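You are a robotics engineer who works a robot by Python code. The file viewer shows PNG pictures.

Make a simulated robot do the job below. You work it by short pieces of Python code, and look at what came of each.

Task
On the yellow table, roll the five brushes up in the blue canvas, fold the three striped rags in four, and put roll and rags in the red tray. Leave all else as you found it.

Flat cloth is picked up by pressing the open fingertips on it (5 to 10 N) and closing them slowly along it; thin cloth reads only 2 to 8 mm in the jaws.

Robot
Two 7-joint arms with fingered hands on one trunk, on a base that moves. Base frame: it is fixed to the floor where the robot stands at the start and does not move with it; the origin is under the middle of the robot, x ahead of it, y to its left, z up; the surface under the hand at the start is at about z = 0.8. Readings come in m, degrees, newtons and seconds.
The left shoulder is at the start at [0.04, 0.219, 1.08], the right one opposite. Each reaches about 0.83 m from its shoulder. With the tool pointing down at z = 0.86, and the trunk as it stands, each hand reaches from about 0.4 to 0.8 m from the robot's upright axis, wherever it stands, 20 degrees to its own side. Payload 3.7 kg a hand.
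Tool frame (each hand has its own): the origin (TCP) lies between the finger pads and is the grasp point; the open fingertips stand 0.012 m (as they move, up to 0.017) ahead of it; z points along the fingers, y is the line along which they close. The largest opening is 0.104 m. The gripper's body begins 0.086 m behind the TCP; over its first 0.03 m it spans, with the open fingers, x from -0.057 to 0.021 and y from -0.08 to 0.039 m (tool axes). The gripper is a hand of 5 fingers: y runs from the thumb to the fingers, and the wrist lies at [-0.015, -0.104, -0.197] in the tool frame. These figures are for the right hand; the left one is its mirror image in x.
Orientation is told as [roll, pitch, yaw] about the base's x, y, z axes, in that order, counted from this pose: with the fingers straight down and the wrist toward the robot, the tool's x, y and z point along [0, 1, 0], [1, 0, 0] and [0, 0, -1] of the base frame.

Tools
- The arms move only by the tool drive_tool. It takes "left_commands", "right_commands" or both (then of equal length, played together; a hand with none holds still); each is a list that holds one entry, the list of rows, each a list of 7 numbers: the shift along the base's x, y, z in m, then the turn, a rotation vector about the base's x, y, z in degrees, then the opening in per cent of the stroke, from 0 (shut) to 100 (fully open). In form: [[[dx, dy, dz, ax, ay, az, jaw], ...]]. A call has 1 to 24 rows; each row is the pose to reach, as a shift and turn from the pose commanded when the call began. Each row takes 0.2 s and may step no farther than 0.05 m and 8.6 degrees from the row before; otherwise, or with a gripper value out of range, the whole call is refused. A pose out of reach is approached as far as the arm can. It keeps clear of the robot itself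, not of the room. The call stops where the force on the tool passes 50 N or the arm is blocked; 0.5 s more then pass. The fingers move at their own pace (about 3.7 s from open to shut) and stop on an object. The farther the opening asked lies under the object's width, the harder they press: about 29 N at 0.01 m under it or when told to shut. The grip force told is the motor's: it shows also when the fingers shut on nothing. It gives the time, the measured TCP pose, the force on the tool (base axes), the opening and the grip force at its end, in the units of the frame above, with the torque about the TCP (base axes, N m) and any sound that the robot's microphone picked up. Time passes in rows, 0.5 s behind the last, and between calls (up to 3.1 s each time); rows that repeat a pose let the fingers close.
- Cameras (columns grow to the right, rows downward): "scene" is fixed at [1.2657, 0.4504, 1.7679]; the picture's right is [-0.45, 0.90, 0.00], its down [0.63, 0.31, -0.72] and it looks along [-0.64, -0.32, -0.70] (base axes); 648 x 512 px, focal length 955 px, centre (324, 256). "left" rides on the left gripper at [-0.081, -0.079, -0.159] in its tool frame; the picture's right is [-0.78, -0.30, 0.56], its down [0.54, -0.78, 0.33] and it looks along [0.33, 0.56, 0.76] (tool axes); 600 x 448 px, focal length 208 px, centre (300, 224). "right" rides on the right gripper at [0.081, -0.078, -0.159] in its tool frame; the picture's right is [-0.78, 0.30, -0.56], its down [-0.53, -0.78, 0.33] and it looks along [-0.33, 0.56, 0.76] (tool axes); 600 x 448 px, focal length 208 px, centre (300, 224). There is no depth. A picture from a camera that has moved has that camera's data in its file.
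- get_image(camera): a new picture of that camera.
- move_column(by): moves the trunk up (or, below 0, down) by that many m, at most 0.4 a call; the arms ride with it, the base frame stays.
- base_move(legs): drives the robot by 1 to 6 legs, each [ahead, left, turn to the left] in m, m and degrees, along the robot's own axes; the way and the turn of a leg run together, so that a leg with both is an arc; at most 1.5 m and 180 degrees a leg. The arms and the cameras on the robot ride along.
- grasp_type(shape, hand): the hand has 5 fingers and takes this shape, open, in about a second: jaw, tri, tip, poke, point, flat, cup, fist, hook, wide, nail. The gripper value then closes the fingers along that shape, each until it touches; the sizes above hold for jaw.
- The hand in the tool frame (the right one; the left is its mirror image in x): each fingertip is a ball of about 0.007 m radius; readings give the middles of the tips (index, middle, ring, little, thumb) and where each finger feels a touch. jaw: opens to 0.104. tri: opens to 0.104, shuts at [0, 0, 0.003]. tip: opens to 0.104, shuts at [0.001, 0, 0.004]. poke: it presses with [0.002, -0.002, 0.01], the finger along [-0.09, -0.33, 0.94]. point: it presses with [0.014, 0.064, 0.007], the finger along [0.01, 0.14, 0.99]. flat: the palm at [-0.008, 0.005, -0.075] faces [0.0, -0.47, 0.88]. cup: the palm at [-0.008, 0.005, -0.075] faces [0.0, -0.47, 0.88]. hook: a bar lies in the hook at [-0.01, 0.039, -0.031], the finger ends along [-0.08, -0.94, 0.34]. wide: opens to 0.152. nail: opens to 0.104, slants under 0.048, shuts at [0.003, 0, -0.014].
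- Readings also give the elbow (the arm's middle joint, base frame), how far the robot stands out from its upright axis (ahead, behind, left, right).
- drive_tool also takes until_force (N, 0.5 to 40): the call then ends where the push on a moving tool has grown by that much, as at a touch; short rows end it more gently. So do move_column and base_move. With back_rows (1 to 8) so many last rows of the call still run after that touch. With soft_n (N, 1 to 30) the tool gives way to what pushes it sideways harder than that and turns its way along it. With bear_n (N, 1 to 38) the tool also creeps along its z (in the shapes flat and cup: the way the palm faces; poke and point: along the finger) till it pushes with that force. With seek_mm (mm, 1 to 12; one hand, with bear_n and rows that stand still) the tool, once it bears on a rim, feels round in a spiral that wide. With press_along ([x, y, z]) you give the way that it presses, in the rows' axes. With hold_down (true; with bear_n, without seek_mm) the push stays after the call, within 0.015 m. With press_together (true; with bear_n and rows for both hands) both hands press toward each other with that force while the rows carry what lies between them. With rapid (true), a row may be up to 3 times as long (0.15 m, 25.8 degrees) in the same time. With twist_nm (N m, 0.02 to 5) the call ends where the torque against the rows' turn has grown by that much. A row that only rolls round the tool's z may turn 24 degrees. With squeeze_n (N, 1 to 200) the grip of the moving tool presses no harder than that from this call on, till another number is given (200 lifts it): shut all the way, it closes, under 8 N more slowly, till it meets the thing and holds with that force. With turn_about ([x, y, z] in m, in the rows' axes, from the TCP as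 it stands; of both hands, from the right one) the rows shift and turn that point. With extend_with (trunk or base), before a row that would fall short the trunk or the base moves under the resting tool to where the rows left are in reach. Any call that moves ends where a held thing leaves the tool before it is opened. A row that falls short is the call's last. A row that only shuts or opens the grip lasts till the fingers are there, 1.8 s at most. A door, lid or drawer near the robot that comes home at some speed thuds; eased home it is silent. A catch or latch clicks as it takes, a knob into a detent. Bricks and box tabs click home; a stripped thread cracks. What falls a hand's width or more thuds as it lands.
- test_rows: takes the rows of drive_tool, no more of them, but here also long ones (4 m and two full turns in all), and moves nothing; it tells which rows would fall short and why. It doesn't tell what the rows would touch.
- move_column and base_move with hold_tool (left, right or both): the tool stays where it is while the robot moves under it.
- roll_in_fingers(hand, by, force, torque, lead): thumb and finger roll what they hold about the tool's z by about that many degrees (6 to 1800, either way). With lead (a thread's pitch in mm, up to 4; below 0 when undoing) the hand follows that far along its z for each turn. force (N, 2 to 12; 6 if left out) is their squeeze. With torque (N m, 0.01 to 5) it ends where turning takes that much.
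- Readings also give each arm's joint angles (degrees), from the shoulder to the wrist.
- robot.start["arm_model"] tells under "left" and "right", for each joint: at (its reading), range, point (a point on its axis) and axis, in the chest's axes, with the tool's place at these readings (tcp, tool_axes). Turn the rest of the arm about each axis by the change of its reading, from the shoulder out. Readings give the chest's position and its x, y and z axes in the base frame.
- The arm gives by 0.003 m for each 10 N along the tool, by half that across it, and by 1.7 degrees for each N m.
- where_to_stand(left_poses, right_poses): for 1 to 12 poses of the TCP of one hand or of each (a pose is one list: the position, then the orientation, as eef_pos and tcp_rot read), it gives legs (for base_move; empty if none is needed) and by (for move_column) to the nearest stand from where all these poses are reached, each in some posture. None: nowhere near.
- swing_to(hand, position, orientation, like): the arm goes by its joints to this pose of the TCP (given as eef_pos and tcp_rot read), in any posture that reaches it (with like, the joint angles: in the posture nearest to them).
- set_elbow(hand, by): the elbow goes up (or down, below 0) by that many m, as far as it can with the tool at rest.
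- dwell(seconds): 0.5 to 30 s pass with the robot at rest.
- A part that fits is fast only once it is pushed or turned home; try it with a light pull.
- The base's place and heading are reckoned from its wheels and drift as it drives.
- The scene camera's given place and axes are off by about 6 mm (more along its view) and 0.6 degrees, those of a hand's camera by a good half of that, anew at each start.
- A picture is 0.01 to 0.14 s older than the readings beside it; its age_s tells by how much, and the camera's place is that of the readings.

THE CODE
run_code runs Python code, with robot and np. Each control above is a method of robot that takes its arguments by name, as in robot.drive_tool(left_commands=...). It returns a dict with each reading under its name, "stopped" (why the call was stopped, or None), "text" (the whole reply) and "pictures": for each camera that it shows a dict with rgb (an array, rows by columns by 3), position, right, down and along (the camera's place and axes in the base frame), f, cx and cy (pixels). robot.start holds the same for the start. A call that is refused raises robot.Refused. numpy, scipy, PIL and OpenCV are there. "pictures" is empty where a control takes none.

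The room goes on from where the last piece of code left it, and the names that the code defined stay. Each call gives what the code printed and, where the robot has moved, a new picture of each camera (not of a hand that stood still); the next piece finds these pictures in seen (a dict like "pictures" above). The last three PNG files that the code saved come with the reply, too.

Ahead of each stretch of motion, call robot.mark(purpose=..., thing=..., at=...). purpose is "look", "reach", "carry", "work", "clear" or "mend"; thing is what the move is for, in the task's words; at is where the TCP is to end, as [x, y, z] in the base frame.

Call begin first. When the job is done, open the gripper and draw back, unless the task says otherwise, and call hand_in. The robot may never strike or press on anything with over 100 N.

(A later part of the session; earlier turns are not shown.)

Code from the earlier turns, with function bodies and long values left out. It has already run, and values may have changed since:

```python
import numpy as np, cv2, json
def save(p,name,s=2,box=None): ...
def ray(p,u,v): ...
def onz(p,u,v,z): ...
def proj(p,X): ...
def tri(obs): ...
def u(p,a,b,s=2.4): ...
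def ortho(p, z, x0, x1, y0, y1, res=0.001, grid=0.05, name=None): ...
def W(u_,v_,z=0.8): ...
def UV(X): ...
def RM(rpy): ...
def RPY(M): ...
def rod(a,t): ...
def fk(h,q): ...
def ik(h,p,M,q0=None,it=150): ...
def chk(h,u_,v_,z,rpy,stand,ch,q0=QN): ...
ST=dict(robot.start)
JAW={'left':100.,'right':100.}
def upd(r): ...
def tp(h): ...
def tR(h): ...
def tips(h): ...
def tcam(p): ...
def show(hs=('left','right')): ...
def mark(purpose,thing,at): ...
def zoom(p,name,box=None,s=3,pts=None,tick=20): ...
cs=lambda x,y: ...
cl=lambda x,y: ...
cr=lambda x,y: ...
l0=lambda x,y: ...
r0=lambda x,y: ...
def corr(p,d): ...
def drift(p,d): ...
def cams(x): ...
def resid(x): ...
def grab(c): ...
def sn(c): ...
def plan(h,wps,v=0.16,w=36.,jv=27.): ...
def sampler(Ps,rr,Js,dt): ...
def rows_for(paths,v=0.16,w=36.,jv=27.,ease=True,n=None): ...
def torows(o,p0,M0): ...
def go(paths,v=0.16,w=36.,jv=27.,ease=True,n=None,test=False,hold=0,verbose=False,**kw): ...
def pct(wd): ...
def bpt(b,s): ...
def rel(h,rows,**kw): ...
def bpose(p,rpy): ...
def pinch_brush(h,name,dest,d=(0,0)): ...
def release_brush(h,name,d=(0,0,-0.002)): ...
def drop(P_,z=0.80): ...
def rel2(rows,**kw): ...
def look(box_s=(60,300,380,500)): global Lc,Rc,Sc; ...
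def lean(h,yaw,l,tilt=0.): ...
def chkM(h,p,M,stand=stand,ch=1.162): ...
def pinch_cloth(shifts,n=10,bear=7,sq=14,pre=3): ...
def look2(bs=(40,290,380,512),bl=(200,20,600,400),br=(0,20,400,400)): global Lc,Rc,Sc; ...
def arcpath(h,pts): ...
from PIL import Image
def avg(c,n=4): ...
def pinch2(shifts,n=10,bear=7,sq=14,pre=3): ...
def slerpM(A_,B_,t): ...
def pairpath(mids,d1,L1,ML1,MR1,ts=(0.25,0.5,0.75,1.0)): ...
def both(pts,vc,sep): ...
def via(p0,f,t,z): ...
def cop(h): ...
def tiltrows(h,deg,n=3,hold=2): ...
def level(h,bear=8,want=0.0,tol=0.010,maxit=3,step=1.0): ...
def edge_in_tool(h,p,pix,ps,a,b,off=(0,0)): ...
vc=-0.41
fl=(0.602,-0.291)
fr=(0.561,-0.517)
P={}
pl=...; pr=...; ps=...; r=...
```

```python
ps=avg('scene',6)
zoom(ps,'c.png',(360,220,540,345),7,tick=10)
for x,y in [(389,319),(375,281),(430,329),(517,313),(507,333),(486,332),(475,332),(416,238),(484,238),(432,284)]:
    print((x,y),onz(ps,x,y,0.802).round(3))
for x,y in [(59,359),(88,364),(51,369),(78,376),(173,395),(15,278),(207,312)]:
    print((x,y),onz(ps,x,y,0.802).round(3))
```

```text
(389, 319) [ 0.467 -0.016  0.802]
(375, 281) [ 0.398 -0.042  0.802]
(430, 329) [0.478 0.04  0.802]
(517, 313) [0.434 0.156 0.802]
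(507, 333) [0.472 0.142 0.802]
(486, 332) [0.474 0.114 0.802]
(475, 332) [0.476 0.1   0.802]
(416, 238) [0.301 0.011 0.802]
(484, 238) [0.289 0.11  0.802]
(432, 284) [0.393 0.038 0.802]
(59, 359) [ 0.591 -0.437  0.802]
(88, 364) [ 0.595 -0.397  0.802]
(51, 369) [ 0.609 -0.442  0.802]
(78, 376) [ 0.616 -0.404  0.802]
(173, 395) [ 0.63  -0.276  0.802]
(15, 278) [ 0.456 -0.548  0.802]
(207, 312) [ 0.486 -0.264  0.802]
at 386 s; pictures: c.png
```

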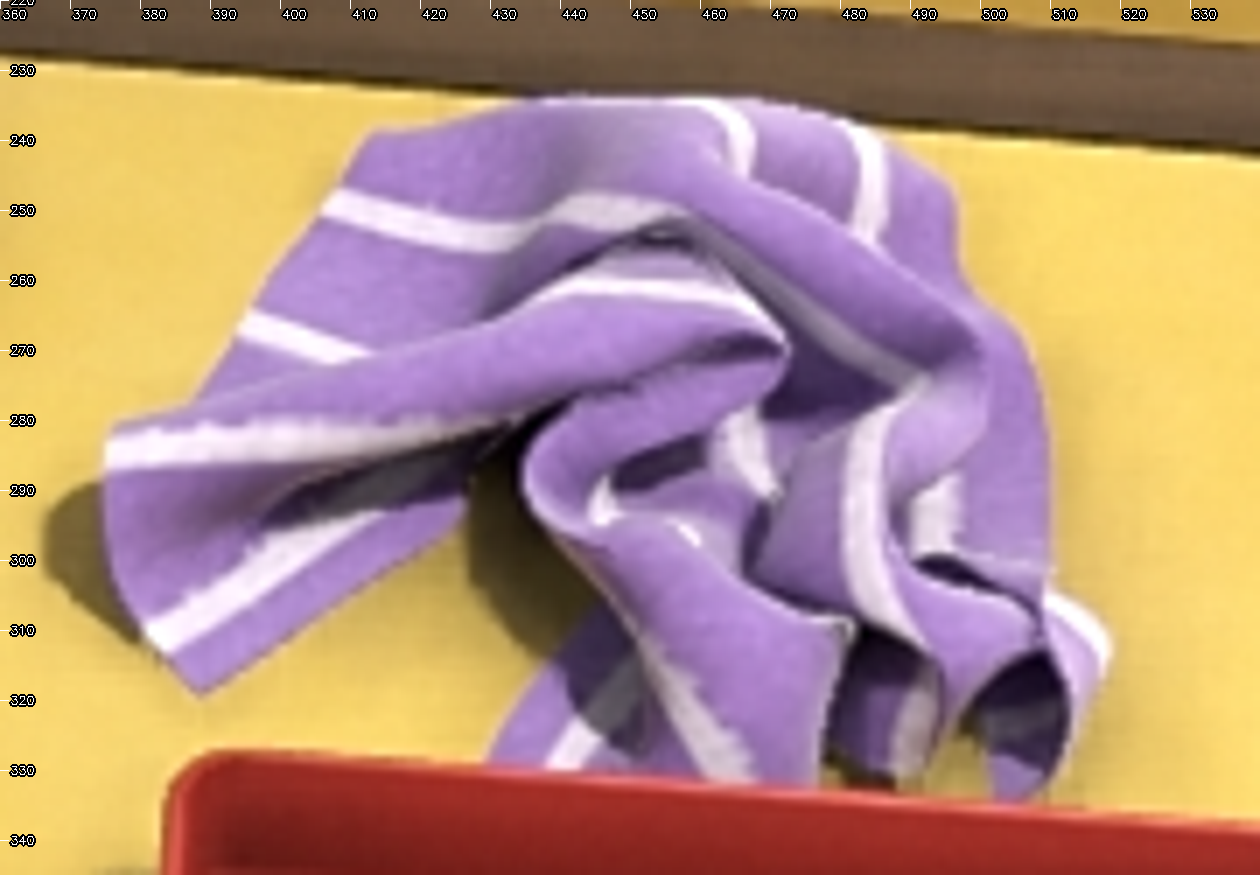

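```python
pL,pR=tp('left'),tp('right');ML,MR=tR('left'),tR('right')
d=lambda a,b,c:np.array([a,b,c])
P1={'left':[(pL+d(0.010,0,-0.001),ML,None)],'right':[(pR+d(0.018,0.001,-0.001),MR,None)]}
mark('work','grey striped rag: first fold',pR+d(0.018,0,0))
r=go(P1,n=3)
pL,pR=tp('left'),tp('right')
P2={'left':[(pL+d(0.006,0,0.002),ML,pct(0.022)),(pL+d(0.012,0,0.014),ML,pct(0.040))],'right':[(pR+d(0.006,0,0.002),MR,pct(0.022)),(pR+d(0.012,0,0.014),MR,pct(0.040))]}
mark('clear','grey striped rag',pR+d(0.012,0,0.014))
r=go(P2,n=8)
pL,pR=tp('left'),tp('right')
P3={'left':[(pL+d(0,0.01,0.05),ML,None),((0.54,-0.17,0.93),RM([0,0,-25]),None),((0.441,-0.02,0.90),RM([0,0,-41]),pct(0.030))],
    'right':[(pR+d(0,0,0.045),MR,None),((0.565,-0.514,0.895),RM([0,4,50]),None),((0.533,-0.5125,0.875),RM([0,0,90]),pct(0.036))]}
r=go(P3,test=True)
if 'every row' in r['text']:
    mark('reach','grey striped rag, end of the strip',(0.533,-0.5125,0.875))
    r=go(P3)
    show(['left','right'])
    pl=avg('left',3);pr=avg('right',3); ps=avg('scene',3)
    zoom(pl,'a.png',(200,170,450,400),4,pts=drop(tips('left'),0.80))
    zoom(pr,'b.png',(100,150,400,420),3.5,pts=drop(tips('right'),0.80))
    zoom(ps,'c.png',(0,200,260,450),4)
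```

```text
14 rows: every row is in reach
left fingertips at the last pose, as now bent (base frame): [[0.446, 0.112, 0.896], [0.452, 0.128, 0.896], [0.458, 0.144, 0.9], [0.465, 0.156, 0.912], [0.397, 0.138, 0.897]]
right fingertips at the last pose, as now bent (base frame): [[0.658, -0.284, 0.871], [0.674, -0.278, 0.871], [0.689, -0.273, 0.875], [0.703, -0.266, 0.887], [0.682, -0.333, 0.872]]
left uvz [ 0.4412 -0.0197  0.8996] rpy [ -0.2  -0.1 -40.6] F [0.1 0.5 0.4] w 0.0321 g 0.1 q [ 60  88 -72 120  91 -44 -12] el [0.12 0.2  1.15]
right uvz [ 0.5328 -0.5132  0.8751] rpy [ 0.1 -0.3 90.1] F [-0.  -0.1  0. ] w 0.0375 g 0.0 q [ 78  49 -89  86 116 -62 -63] el [ 0.31 -0.78  1.12]
  t 395.0 stopped None
at 395 s; pictures: scene, right, left, a.png, b.png, c.png
```

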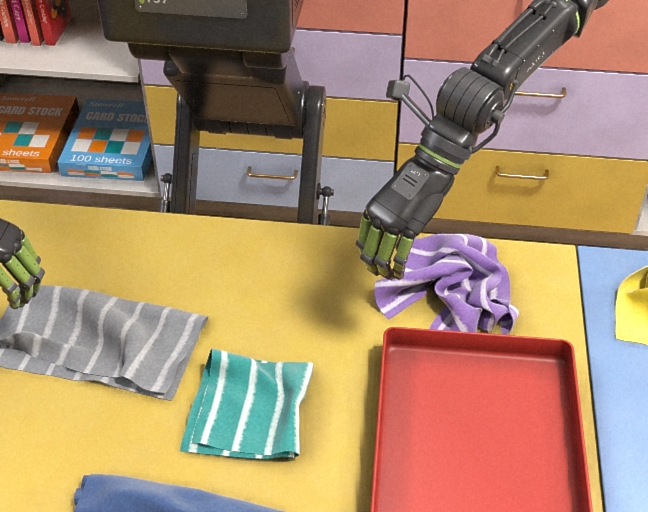

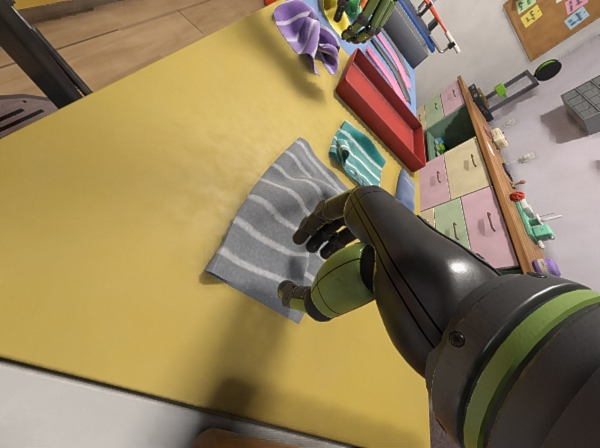

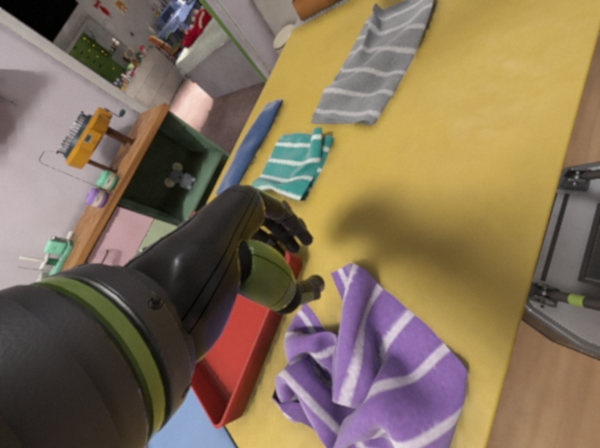

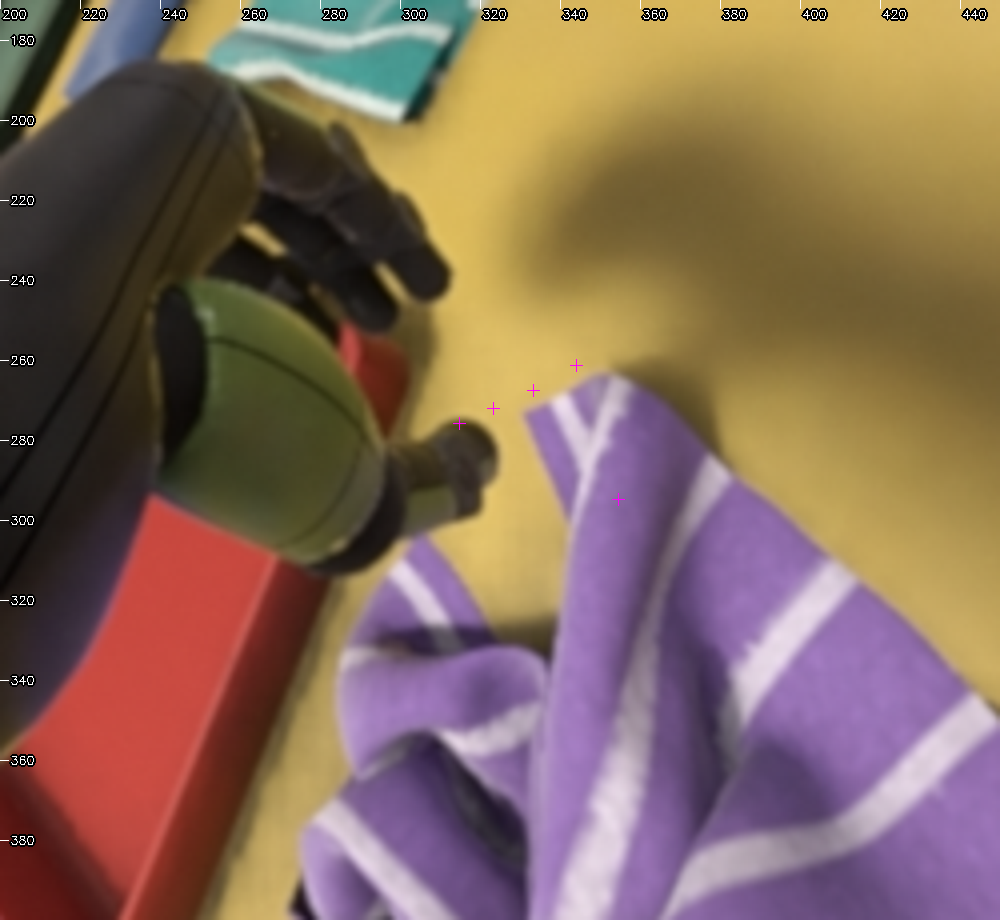

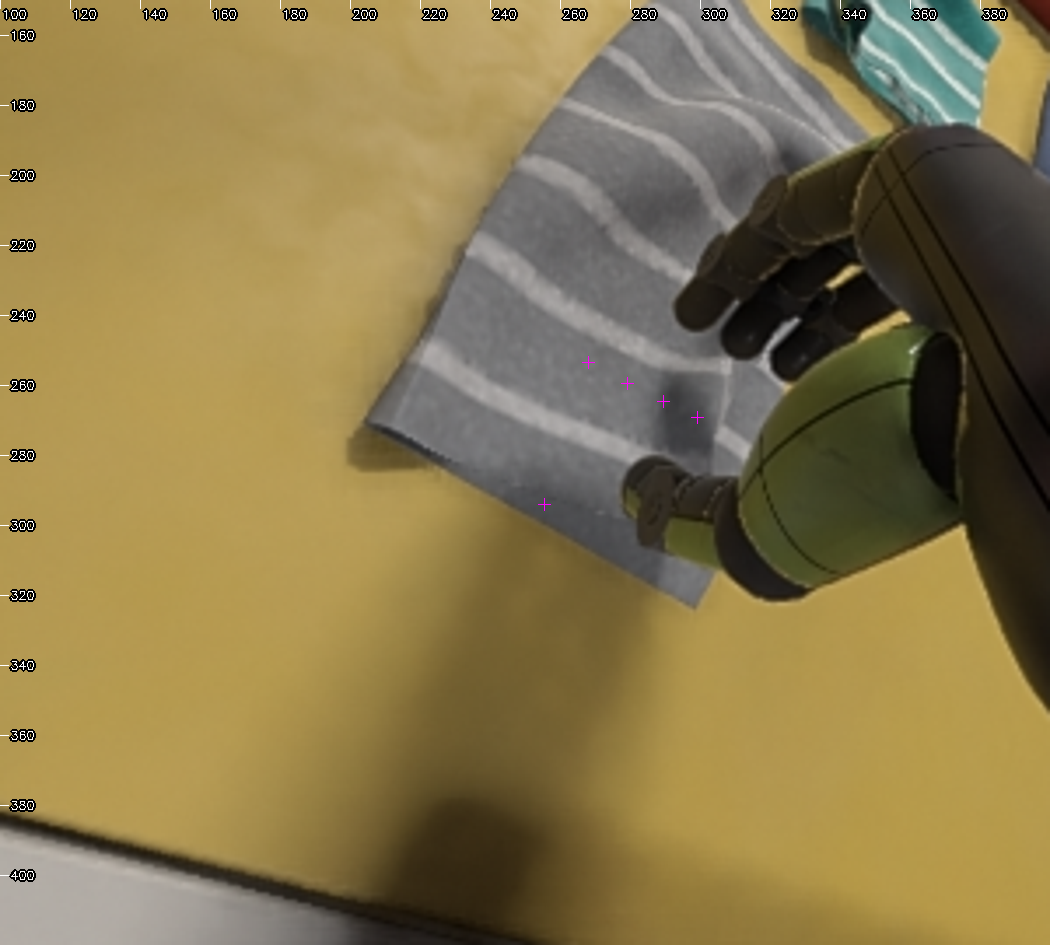

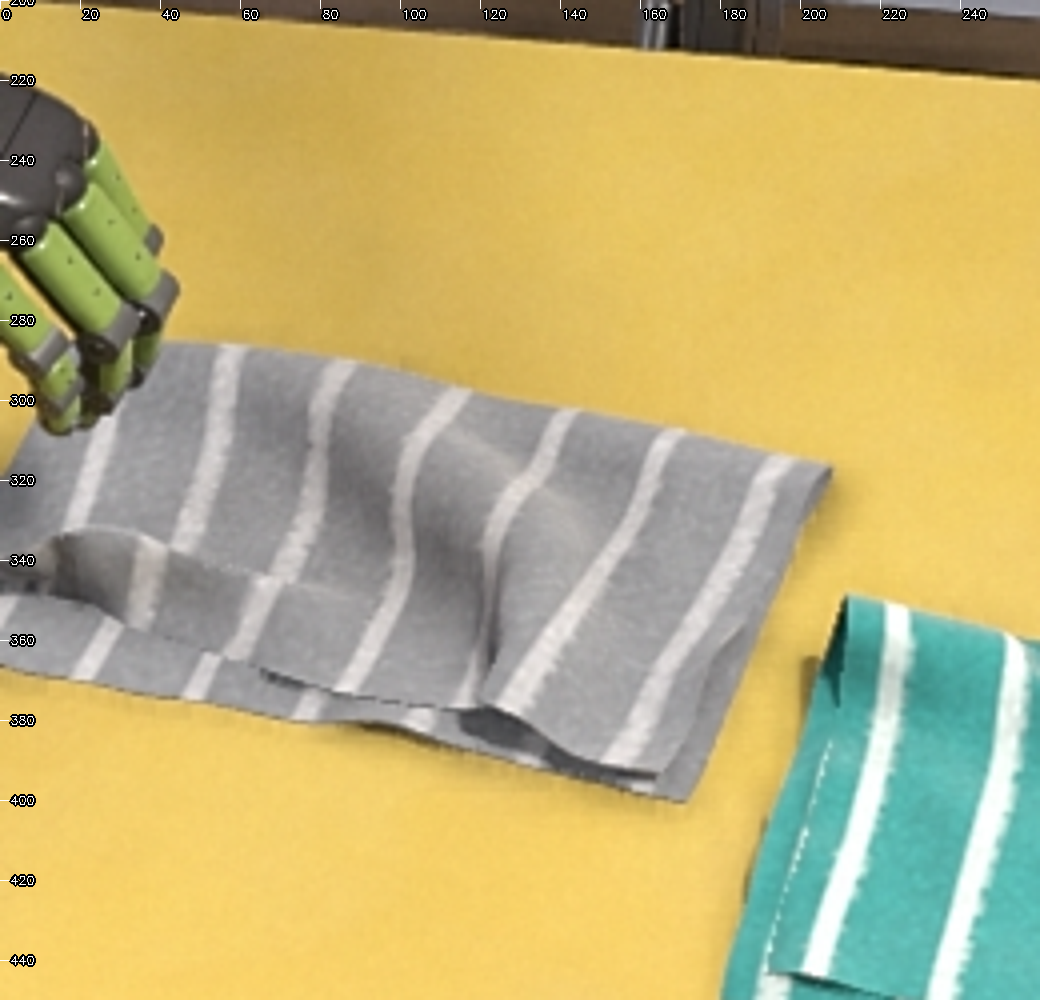

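```python
pr=avg('right',6);pl=avg('left',6);ps=avg('scene',6)
im=ortho(pr,0.801,0.44,0.66,-0.58,-0.36,res=0.00025,grid=0.02)
im=np.clip((im.astype(float)-60)*1.8,0,255).astype(np.uint8);Image.fromarray(im).save('a.png')
zoom(pl,'b.png',(300,0,450,140),6,tick=10)
zoom(ps,'c.png',(0,290,110,390),9,tick=10)
```

```text
at 395 s; pictures: a.png, b.png, c.png
```

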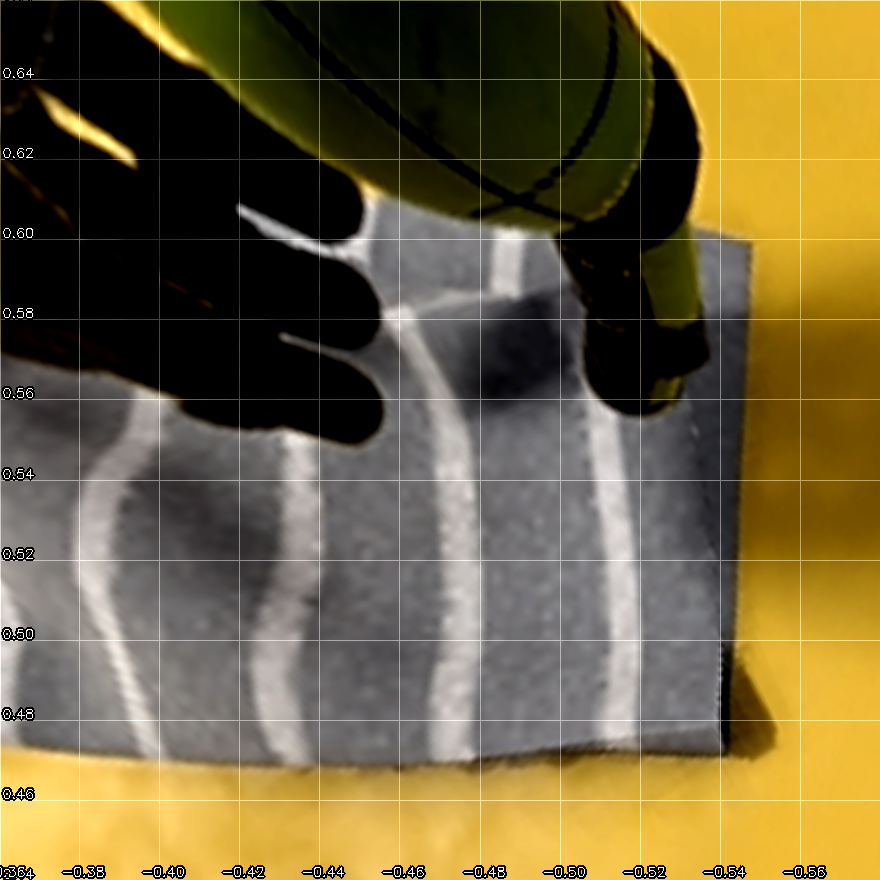

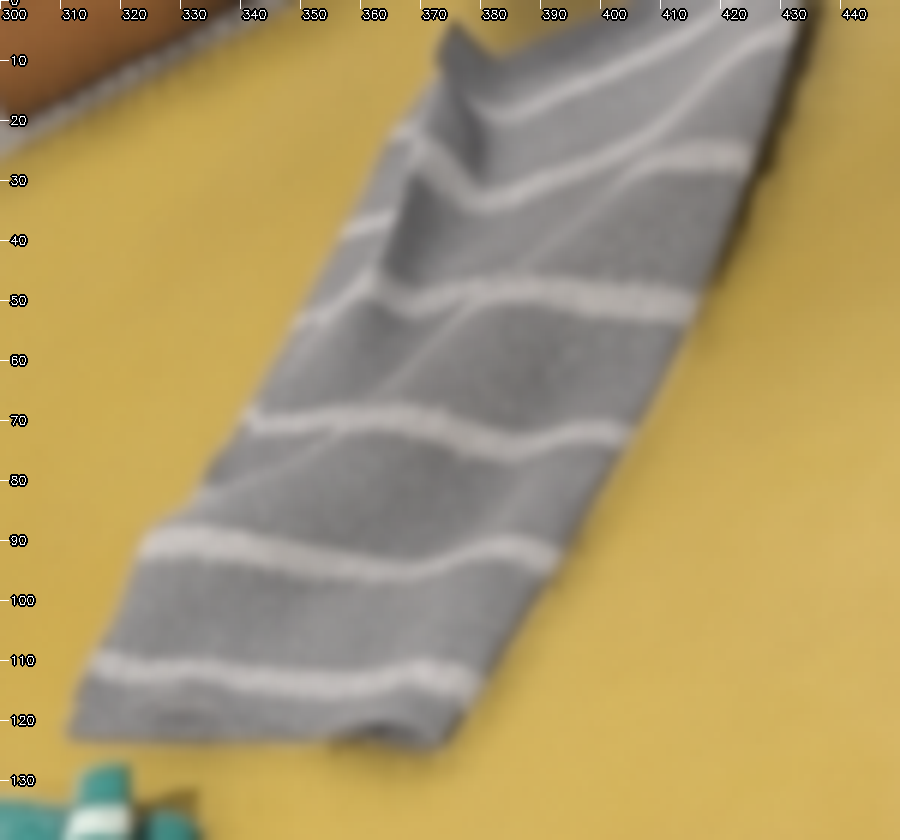

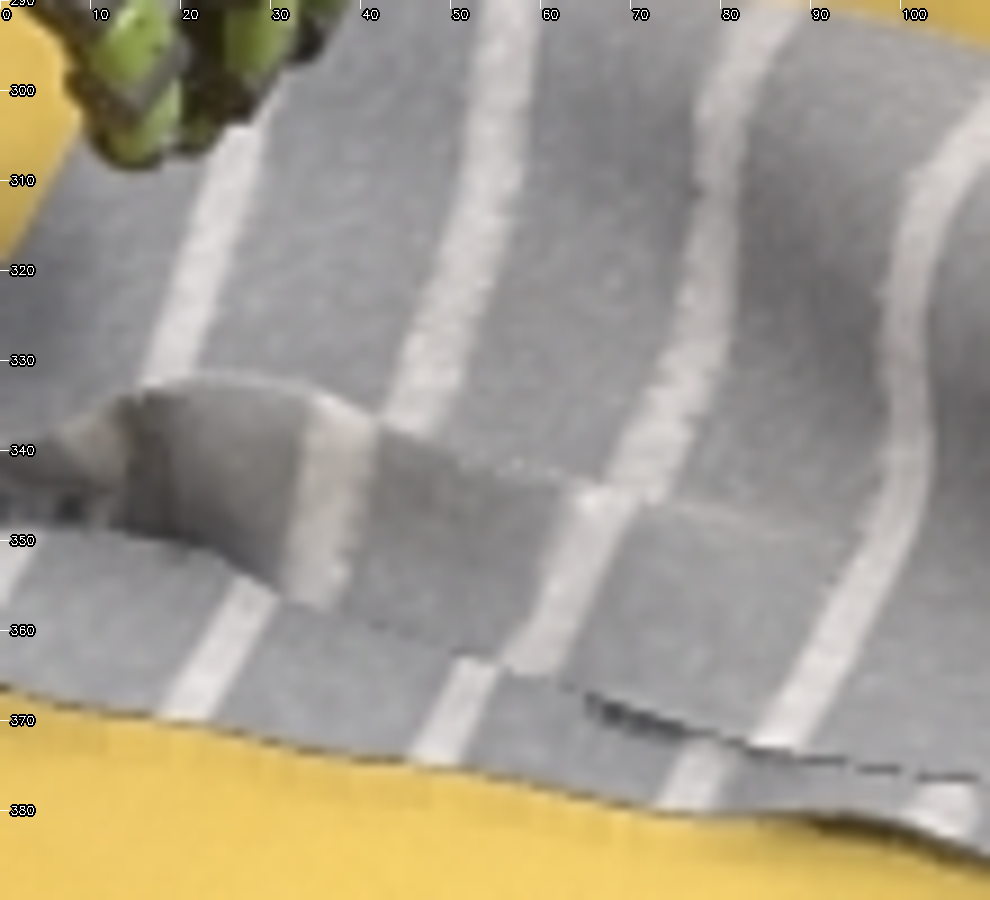

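```python
Pp=np.array([0.531,-0.5152,0.8125])
mark('reach','grey striped rag, end of the strip',Pp)
r=go({'right':[(Pp+d(0,0,0.012),RM([0,-0.4,90]),None),(Pp,RM([0,-0.4,90]),None)]},v=0.08) if False else None
print(RPY(lean('right',90,0,0.5)), lean('right',90,0,0.5).round(4))
```

```text
[ 0.  -0.5 90. ] [[-1.      0.      0.    ]
 [ 0.      1.      0.0087]
 [ 0.      0.0087 -1.    ]]
at 395 s; pictures: none, as the robot has not moved
```

```python
M=lean('right',90,0,0.4)
r=go({'right':[(Pp+d(0,0,0.015),M,None),(Pp,M,None)]},v=0.08)
j=JAW['right']
r=rel('right',[(0,0,0,j)]*5,bear_n=8)
show(['right']);print(cop('right'));print(r['text'])
pr=avg('right',4)
im=ortho(pr,0.801,0.44,0.66,-0.58,-0.36,res=0.00025,grid=0.02)
im=np.clip((im.astype(float)-30)*1.8,0,255).astype(np.uint8);Image.fromarray(im).save('a.png')
zoom(pr,'b.png',(200,200,360,340),6,pts=drop(tips('right'),0.80))
```

```text
right uvz [ 0.5316 -0.5147  0.8119] rpy [-0.1  0.  89.9] F [-2.  -0.5  9. ] w 0.0354 g 0.2 q [ 72  46 -91  82 115 -56 -69] el [ 0.31 -0.77  1.09]
  t 397.8 stopped None
(array([-0.0019, -0.024 ]), array([ 1.95, -0.48, -9.  ]), array([0.221, 0.003, 0.06 ]))
t: 397.8
left_eef_pos: [0.4219, 0.1274, 0.8997]
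left_tcp_rot: [-0.3, -0.2, -21.3]
left_contact_force: [-0.2, 0.3, 0.5]
left_mean force: [-0.19, 0.33, 0.38]
left_ft_torque: [0.0, 0.0, -0.01]
left_width: 0.0321
left_grip_force: 0.0
left_shape: jaw
left_fingertips: [[-0.0062, 0.022, 0.005], [0.0117, 0.0215, 0.0029], [0.0282, 0.0232, 0.0011], [0.0429, 0.0244, -0.0119], [0.0, -0.0228, 0.0037]]
left_joint angles: [60.1, 87.4, -71.9, 119.4, 90.5, -43.8, -12.0]
left_elbow: [0.0449, 0.2252, 1.1488]
right_eef_pos: [0.6719, -0.3101, 0.8119]
right_tcp_rot: [-0.1, 0.0, 109.2]
right_contact_force: [-1.7, -1.1, 9.0]
right_mean force: [-1.08, -0.81, 7.03]
right_ft_torque: [-0.21, -0.07, -0.06]
right_width: 0.0354
right_grip_force: 0.2
right_shape: jaw
right_fingertips: [[0.006, 0.0244, 0.0042], [-0.011, 0.0251, 0.0024], [-0.0274, 0.0261, -0.0006], [-0.0433, 0.0279, -0.0115], [0.0013, -0.0265, 0.0025]]
right_joint angles: [72.4, 46.4, -90.7, 81.5, 115.2, -56.3, -68.6]
right_elbow: [0.546, -0.6271, 1.0889]
right joints allow a turn about the tool's z of: [30.0, -120.0]
trunk travel left (down, up): [-0.397, 0.074]
robot x, y, heading: [0.1542, -0.3026, 19.4]
stands out: [0.55, 0.35, 0.6, 0.5]
chest position: [0.1543, -0.3029, 1.1595]
chest axes: [[0.9434, 0.3317, -0.0004], [-0.3317, 0.9434, -0.001], [0.0, 0.0011, 1.0]]
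at 398 s; pictures: scene, right, a.png, b.png
```

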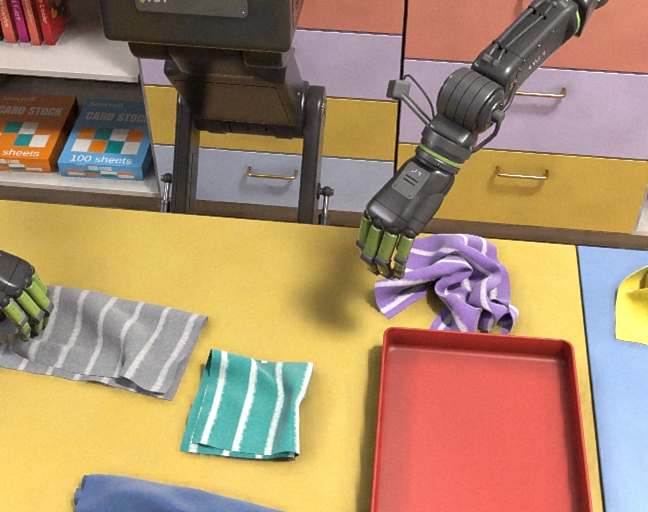

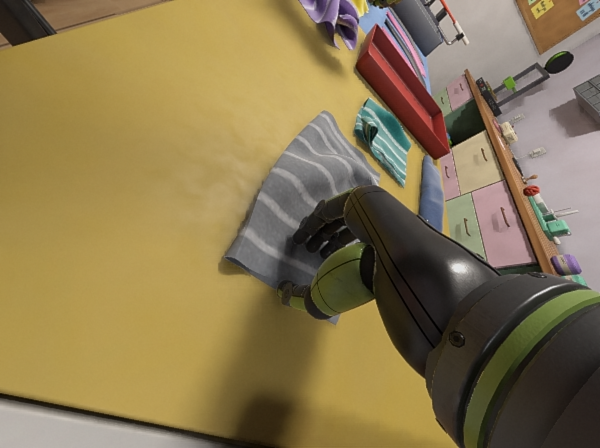

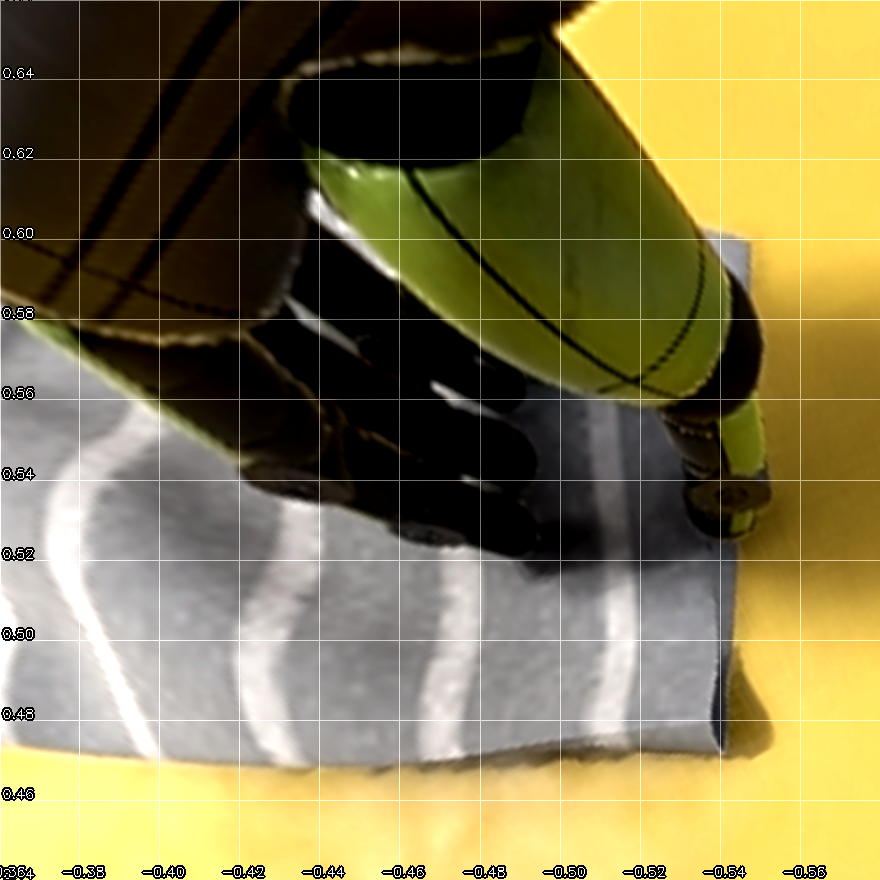

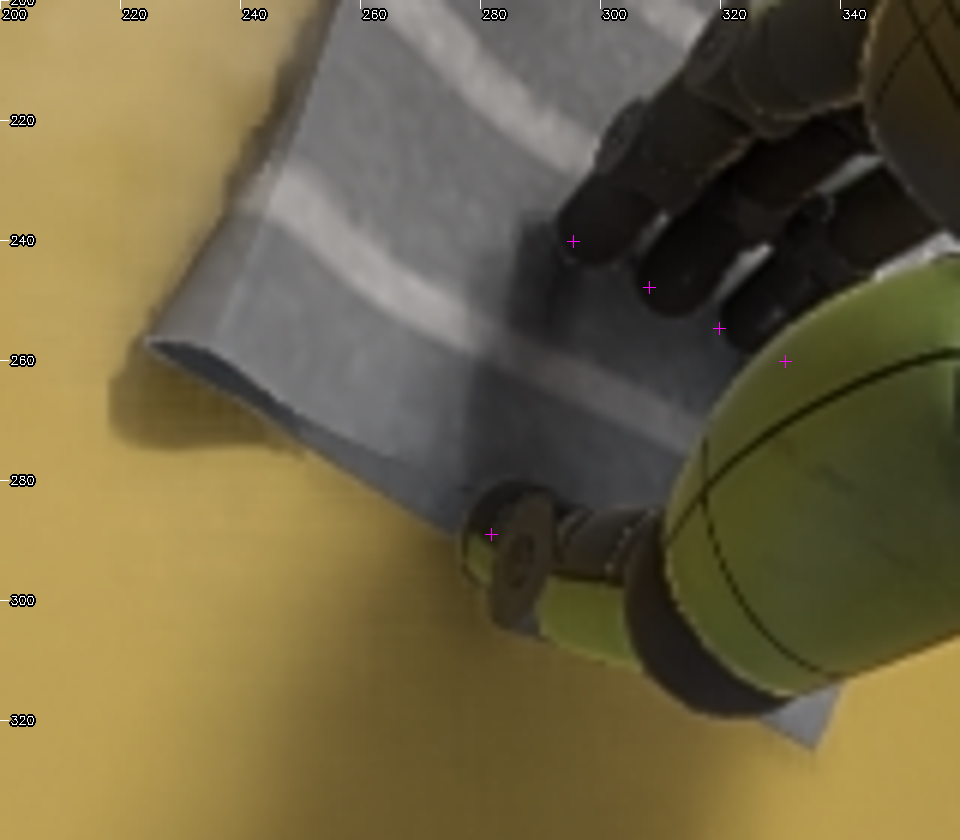

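```python
r=upd(robot.drive_tool(right_commands=[tiltrows('right',1.2)],bear_n=8))
show(['right']);print(cop('right'));print(ST['right_fingertips'])
```

```text
right uvz [ 0.5315 -0.5137  0.8119] rpy [-0.2  0.6 90. ] F [-0.4 -0.4  8.3] w 0.0356 g 0.0 q [ 73  46 -91  82 114 -56 -68] el [ 0.31 -0.77  1.09]
  t 399.0 stopped None
(array([-0.0027,  0.0215]), array([ 0.42, -0.46, -8.3 ]), array([-0.174, -0.018,  0.011]))
[[0.0062, 0.0241, 0.0039], [-0.0113, 0.0247, 0.0045], [-0.0274, 0.0261, -0.0006], [-0.0433, 0.0279, -0.0115], [-0.0002, -0.0257, 0.003]]
at 399 s; pictures: scene
```

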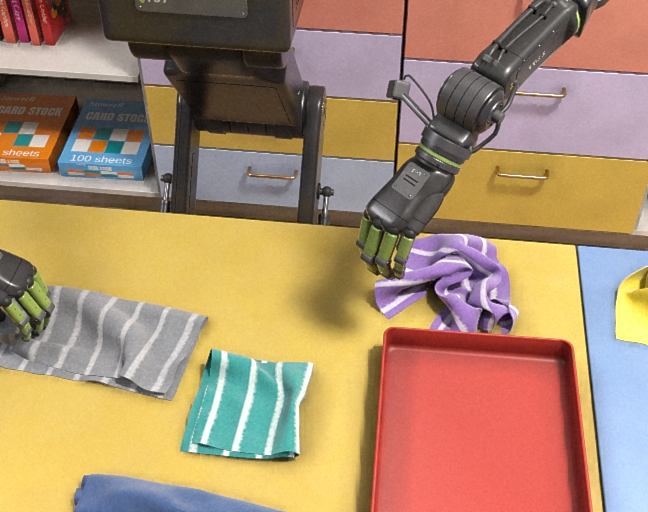

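```python
r=upd(robot.drive_tool(right_commands=[tiltrows('right',-0.55,n=2,hold=2)],bear_n=8))
show(['right']);c=cop('right');print(c)
if abs(c[0][1])<0.016:
    mark('reach','grey striped rag, end of the strip',tp('right')+d(0,0.016,0))
    r=pinch2({'right':(0,0.016)},n=10,bear=8,sq=14,pre=1)
    pr=avg('right',4);ps=avg('scene',3)
    zoom(pr,'b.png',(200,180,360,340),6)
    zoom(ps,'c.png',(0,200,260,450),4)
```

```text
right uvz [ 0.5316 -0.5141  0.8114] rpy [-0.3  0.2 89.9] F [-0.4 -1.2  7.7] w 0.0375 g 0.0 q [ 72  46 -91  82 115 -56 -68] el [ 0.31 -0.77  1.09]
  t 400.0 stopped None
(array([0.0001, 0.0157]), array([ 0.39, -1.25, -7.7 ]), array([-0.108,  0.005, -0.019]))
right uvz [ 0.5327 -0.4993  0.8106] rpy [-0.3  0.5 89.9] F [ 0.5 -1.8  7.6] w 0.0092 g 14.5 q [ 72  45 -91  82 113 -55 -66] el [ 0.31 -0.77  1.09]
  t 402.9 stopped None
right [[0.0054, 0.0078, 0.0026], [-0.0106, 0.0095, 0.0026], [-0.0006, -0.0056, -0.0007]]
at 403 s; pictures: scene, right, b.png, c.png
```

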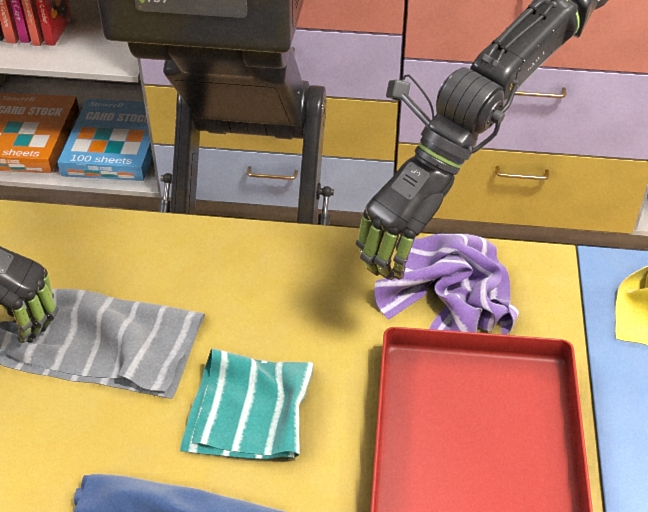

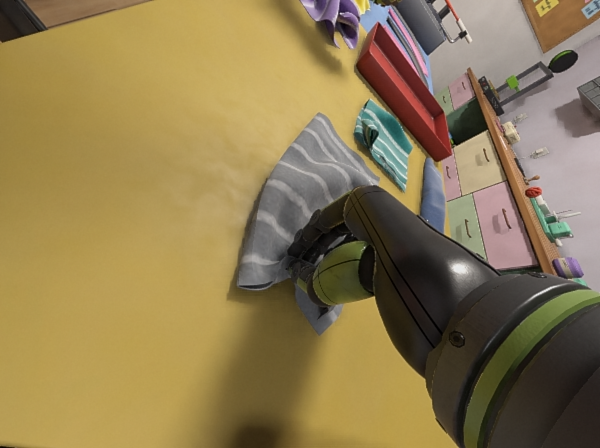

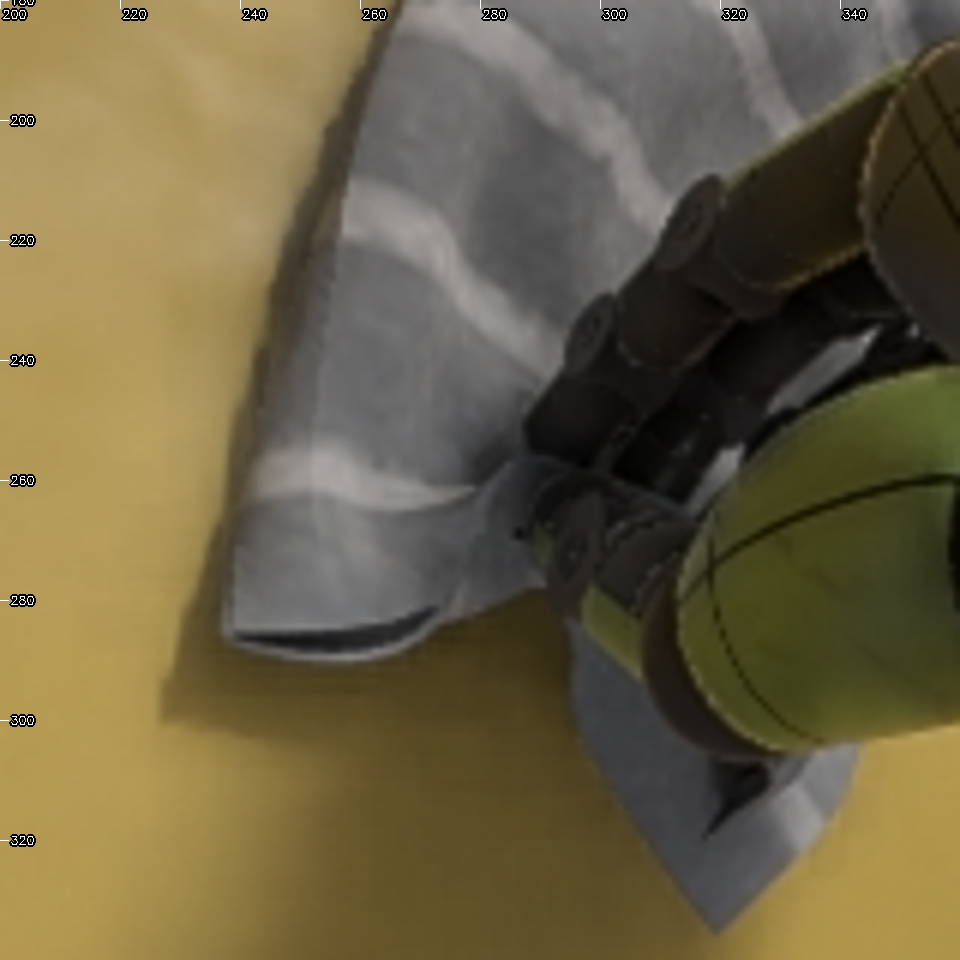

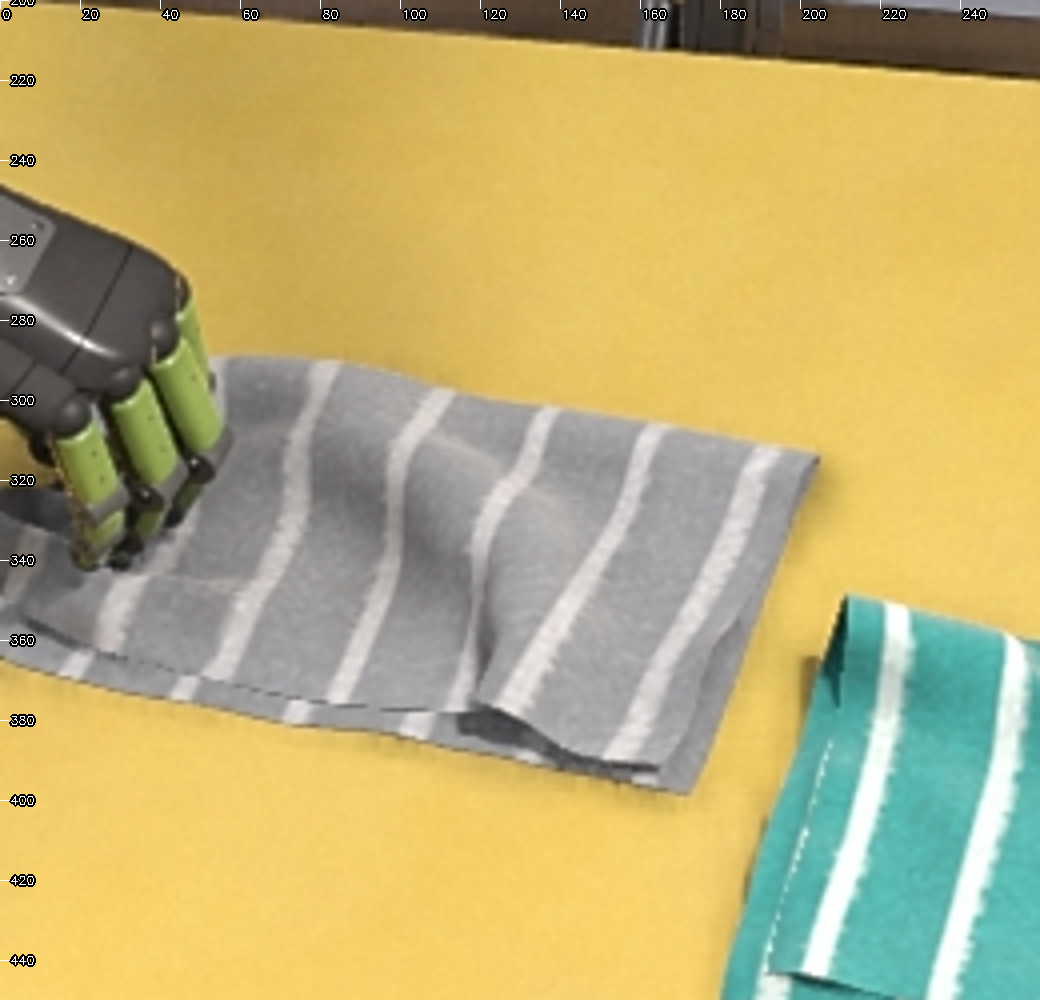

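```python
p0=tp('right')
P={'right':[(p0+d(0,0.001,0.02),lean('right',90,0,0),None),((0.535,-0.485,0.92),lean('right',90,0,0),None),((0.535,-0.495,1.02),lean('right',90,0,0),None),((0.535,-0.52,1.075),lean('right',90,0,0),None)]}
r=go(P,test=True)
if 'every row' in r['text']:
    mark('work','grey striped rag: lift the strip for the second fold',(0.535,-0.52,1.075))
    r=go(P,v=0.11)
    show(['right'])
    pr=avg('right',2);pl=avg('left',2);ps=avg('scene',2)
    zoom(pr,'b.png',(100,150,400,448),3)
    zoom(pl,'a.png',(280,0,520,160),4)
    zoom(ps,'c.png',(0,100,260,450),3)
```

```text
10 rows: every row is in reach
right fingertips at the last pose, as now bent (base frame): [[0.667, -0.308, 1.067], [0.682, -0.302, 1.067], [0.699, -0.299, 1.069], [0.713, -0.292, 1.082], [0.677, -0.319, 1.07]]
right uvz [ 0.5334 -0.5195  1.0705] rpy [ 0.2 -0.1 89.9] F [-0.2  0.2 -0.1] w 0.0049 g 14.0 q [ 98  48 -81  84 123 -82 -51] el [ 0.31 -0.78  1.19]
  t 406.1 stopped None
at 408 s; pictures: scene, right, b.png, a.png, c.png
```

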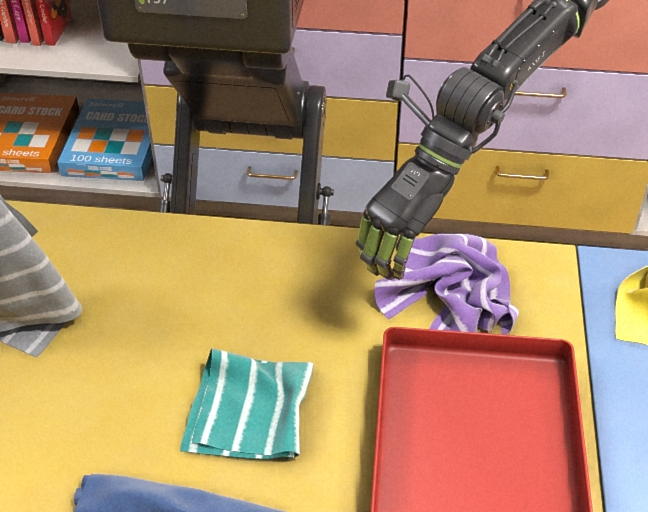

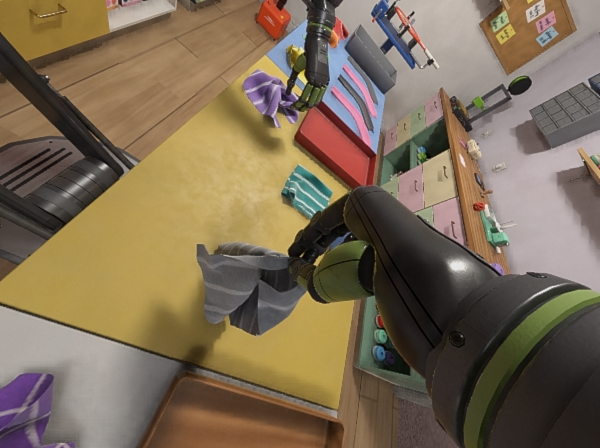

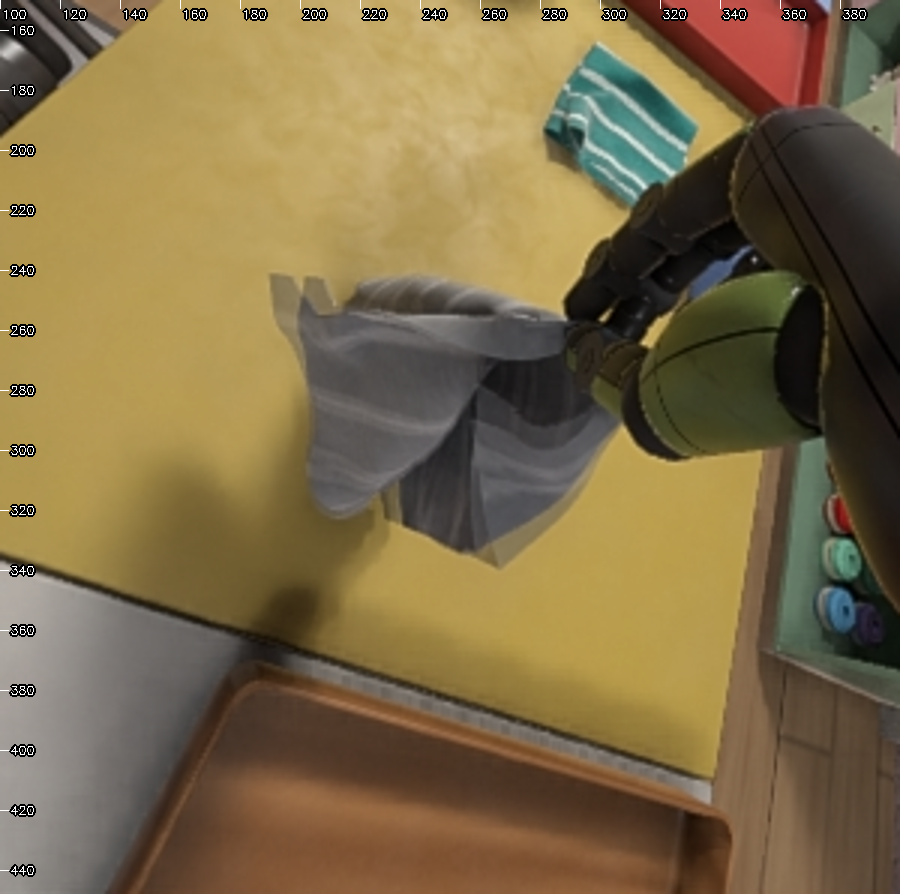

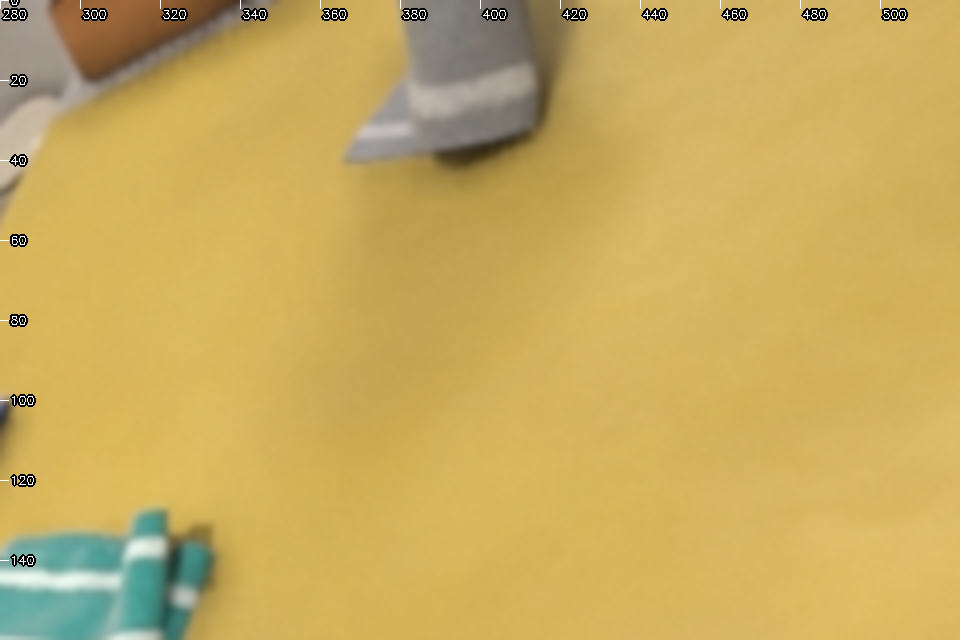

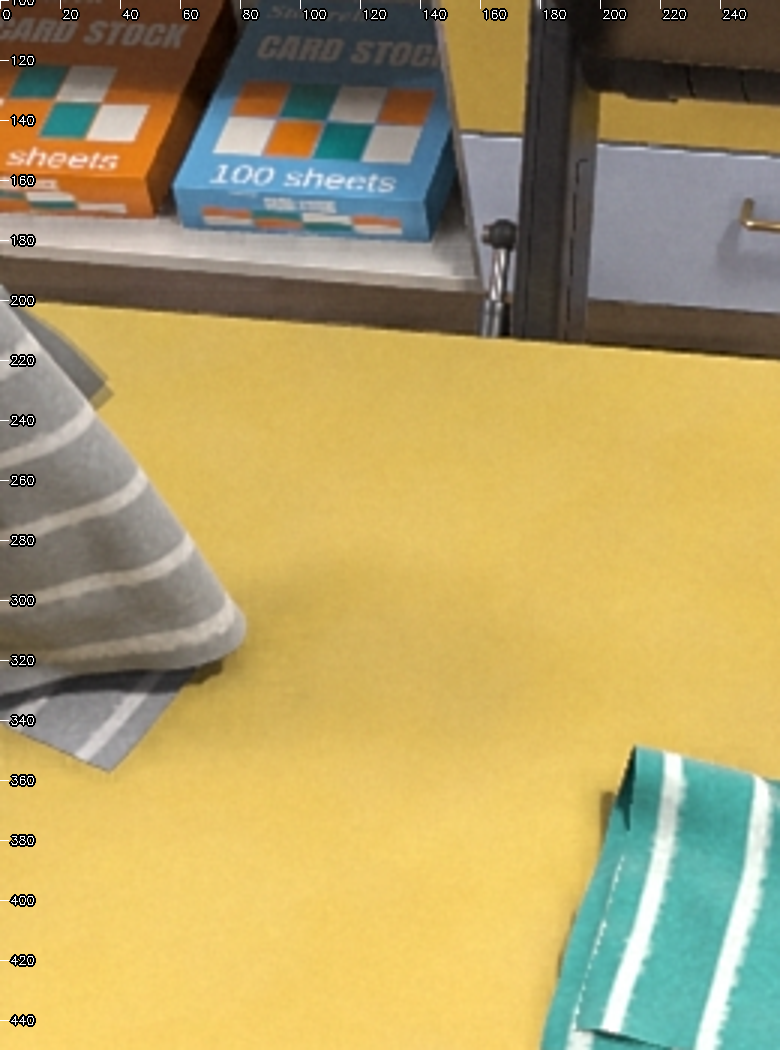

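```python
pr=avg('right',5);pl=avg('left',4);ps=avg('scene',4)
im=zoom(pr,'b.png',(170,220,330,350),7,tick=10)
Image.fromarray(np.clip((im.astype(float)-20)*1.7,0,255).astype(np.uint8)).save('b.png')
zoom(pl,'a.png',(330,0,450,80),7,tick=10)
zoom(ps,'c.png',(0,170,120,370),5)
show(['right']);print(ST['right_fingertips'])
```

```text
right uvz [ 0.5334 -0.5195  1.0705] rpy [ 0.2 -0.1 89.9] F [-0.2  0.2 -0.1] w 0.0049 g 14.0 q [ 98  48 -81  84 123 -82 -51] el [ 0.31 -0.78  1.19]
  t 406.1 stopped None
[[0.0053, 0.0091, 0.0042], [-0.0112, 0.0083, 0.0025], [-0.0272, 0.0052, 0.0003], [-0.0426, 0.0056, -0.0111], [0.0001, -0.0036, 0.0013]]
at 408 s; pictures: b.png, a.png, c.png
```

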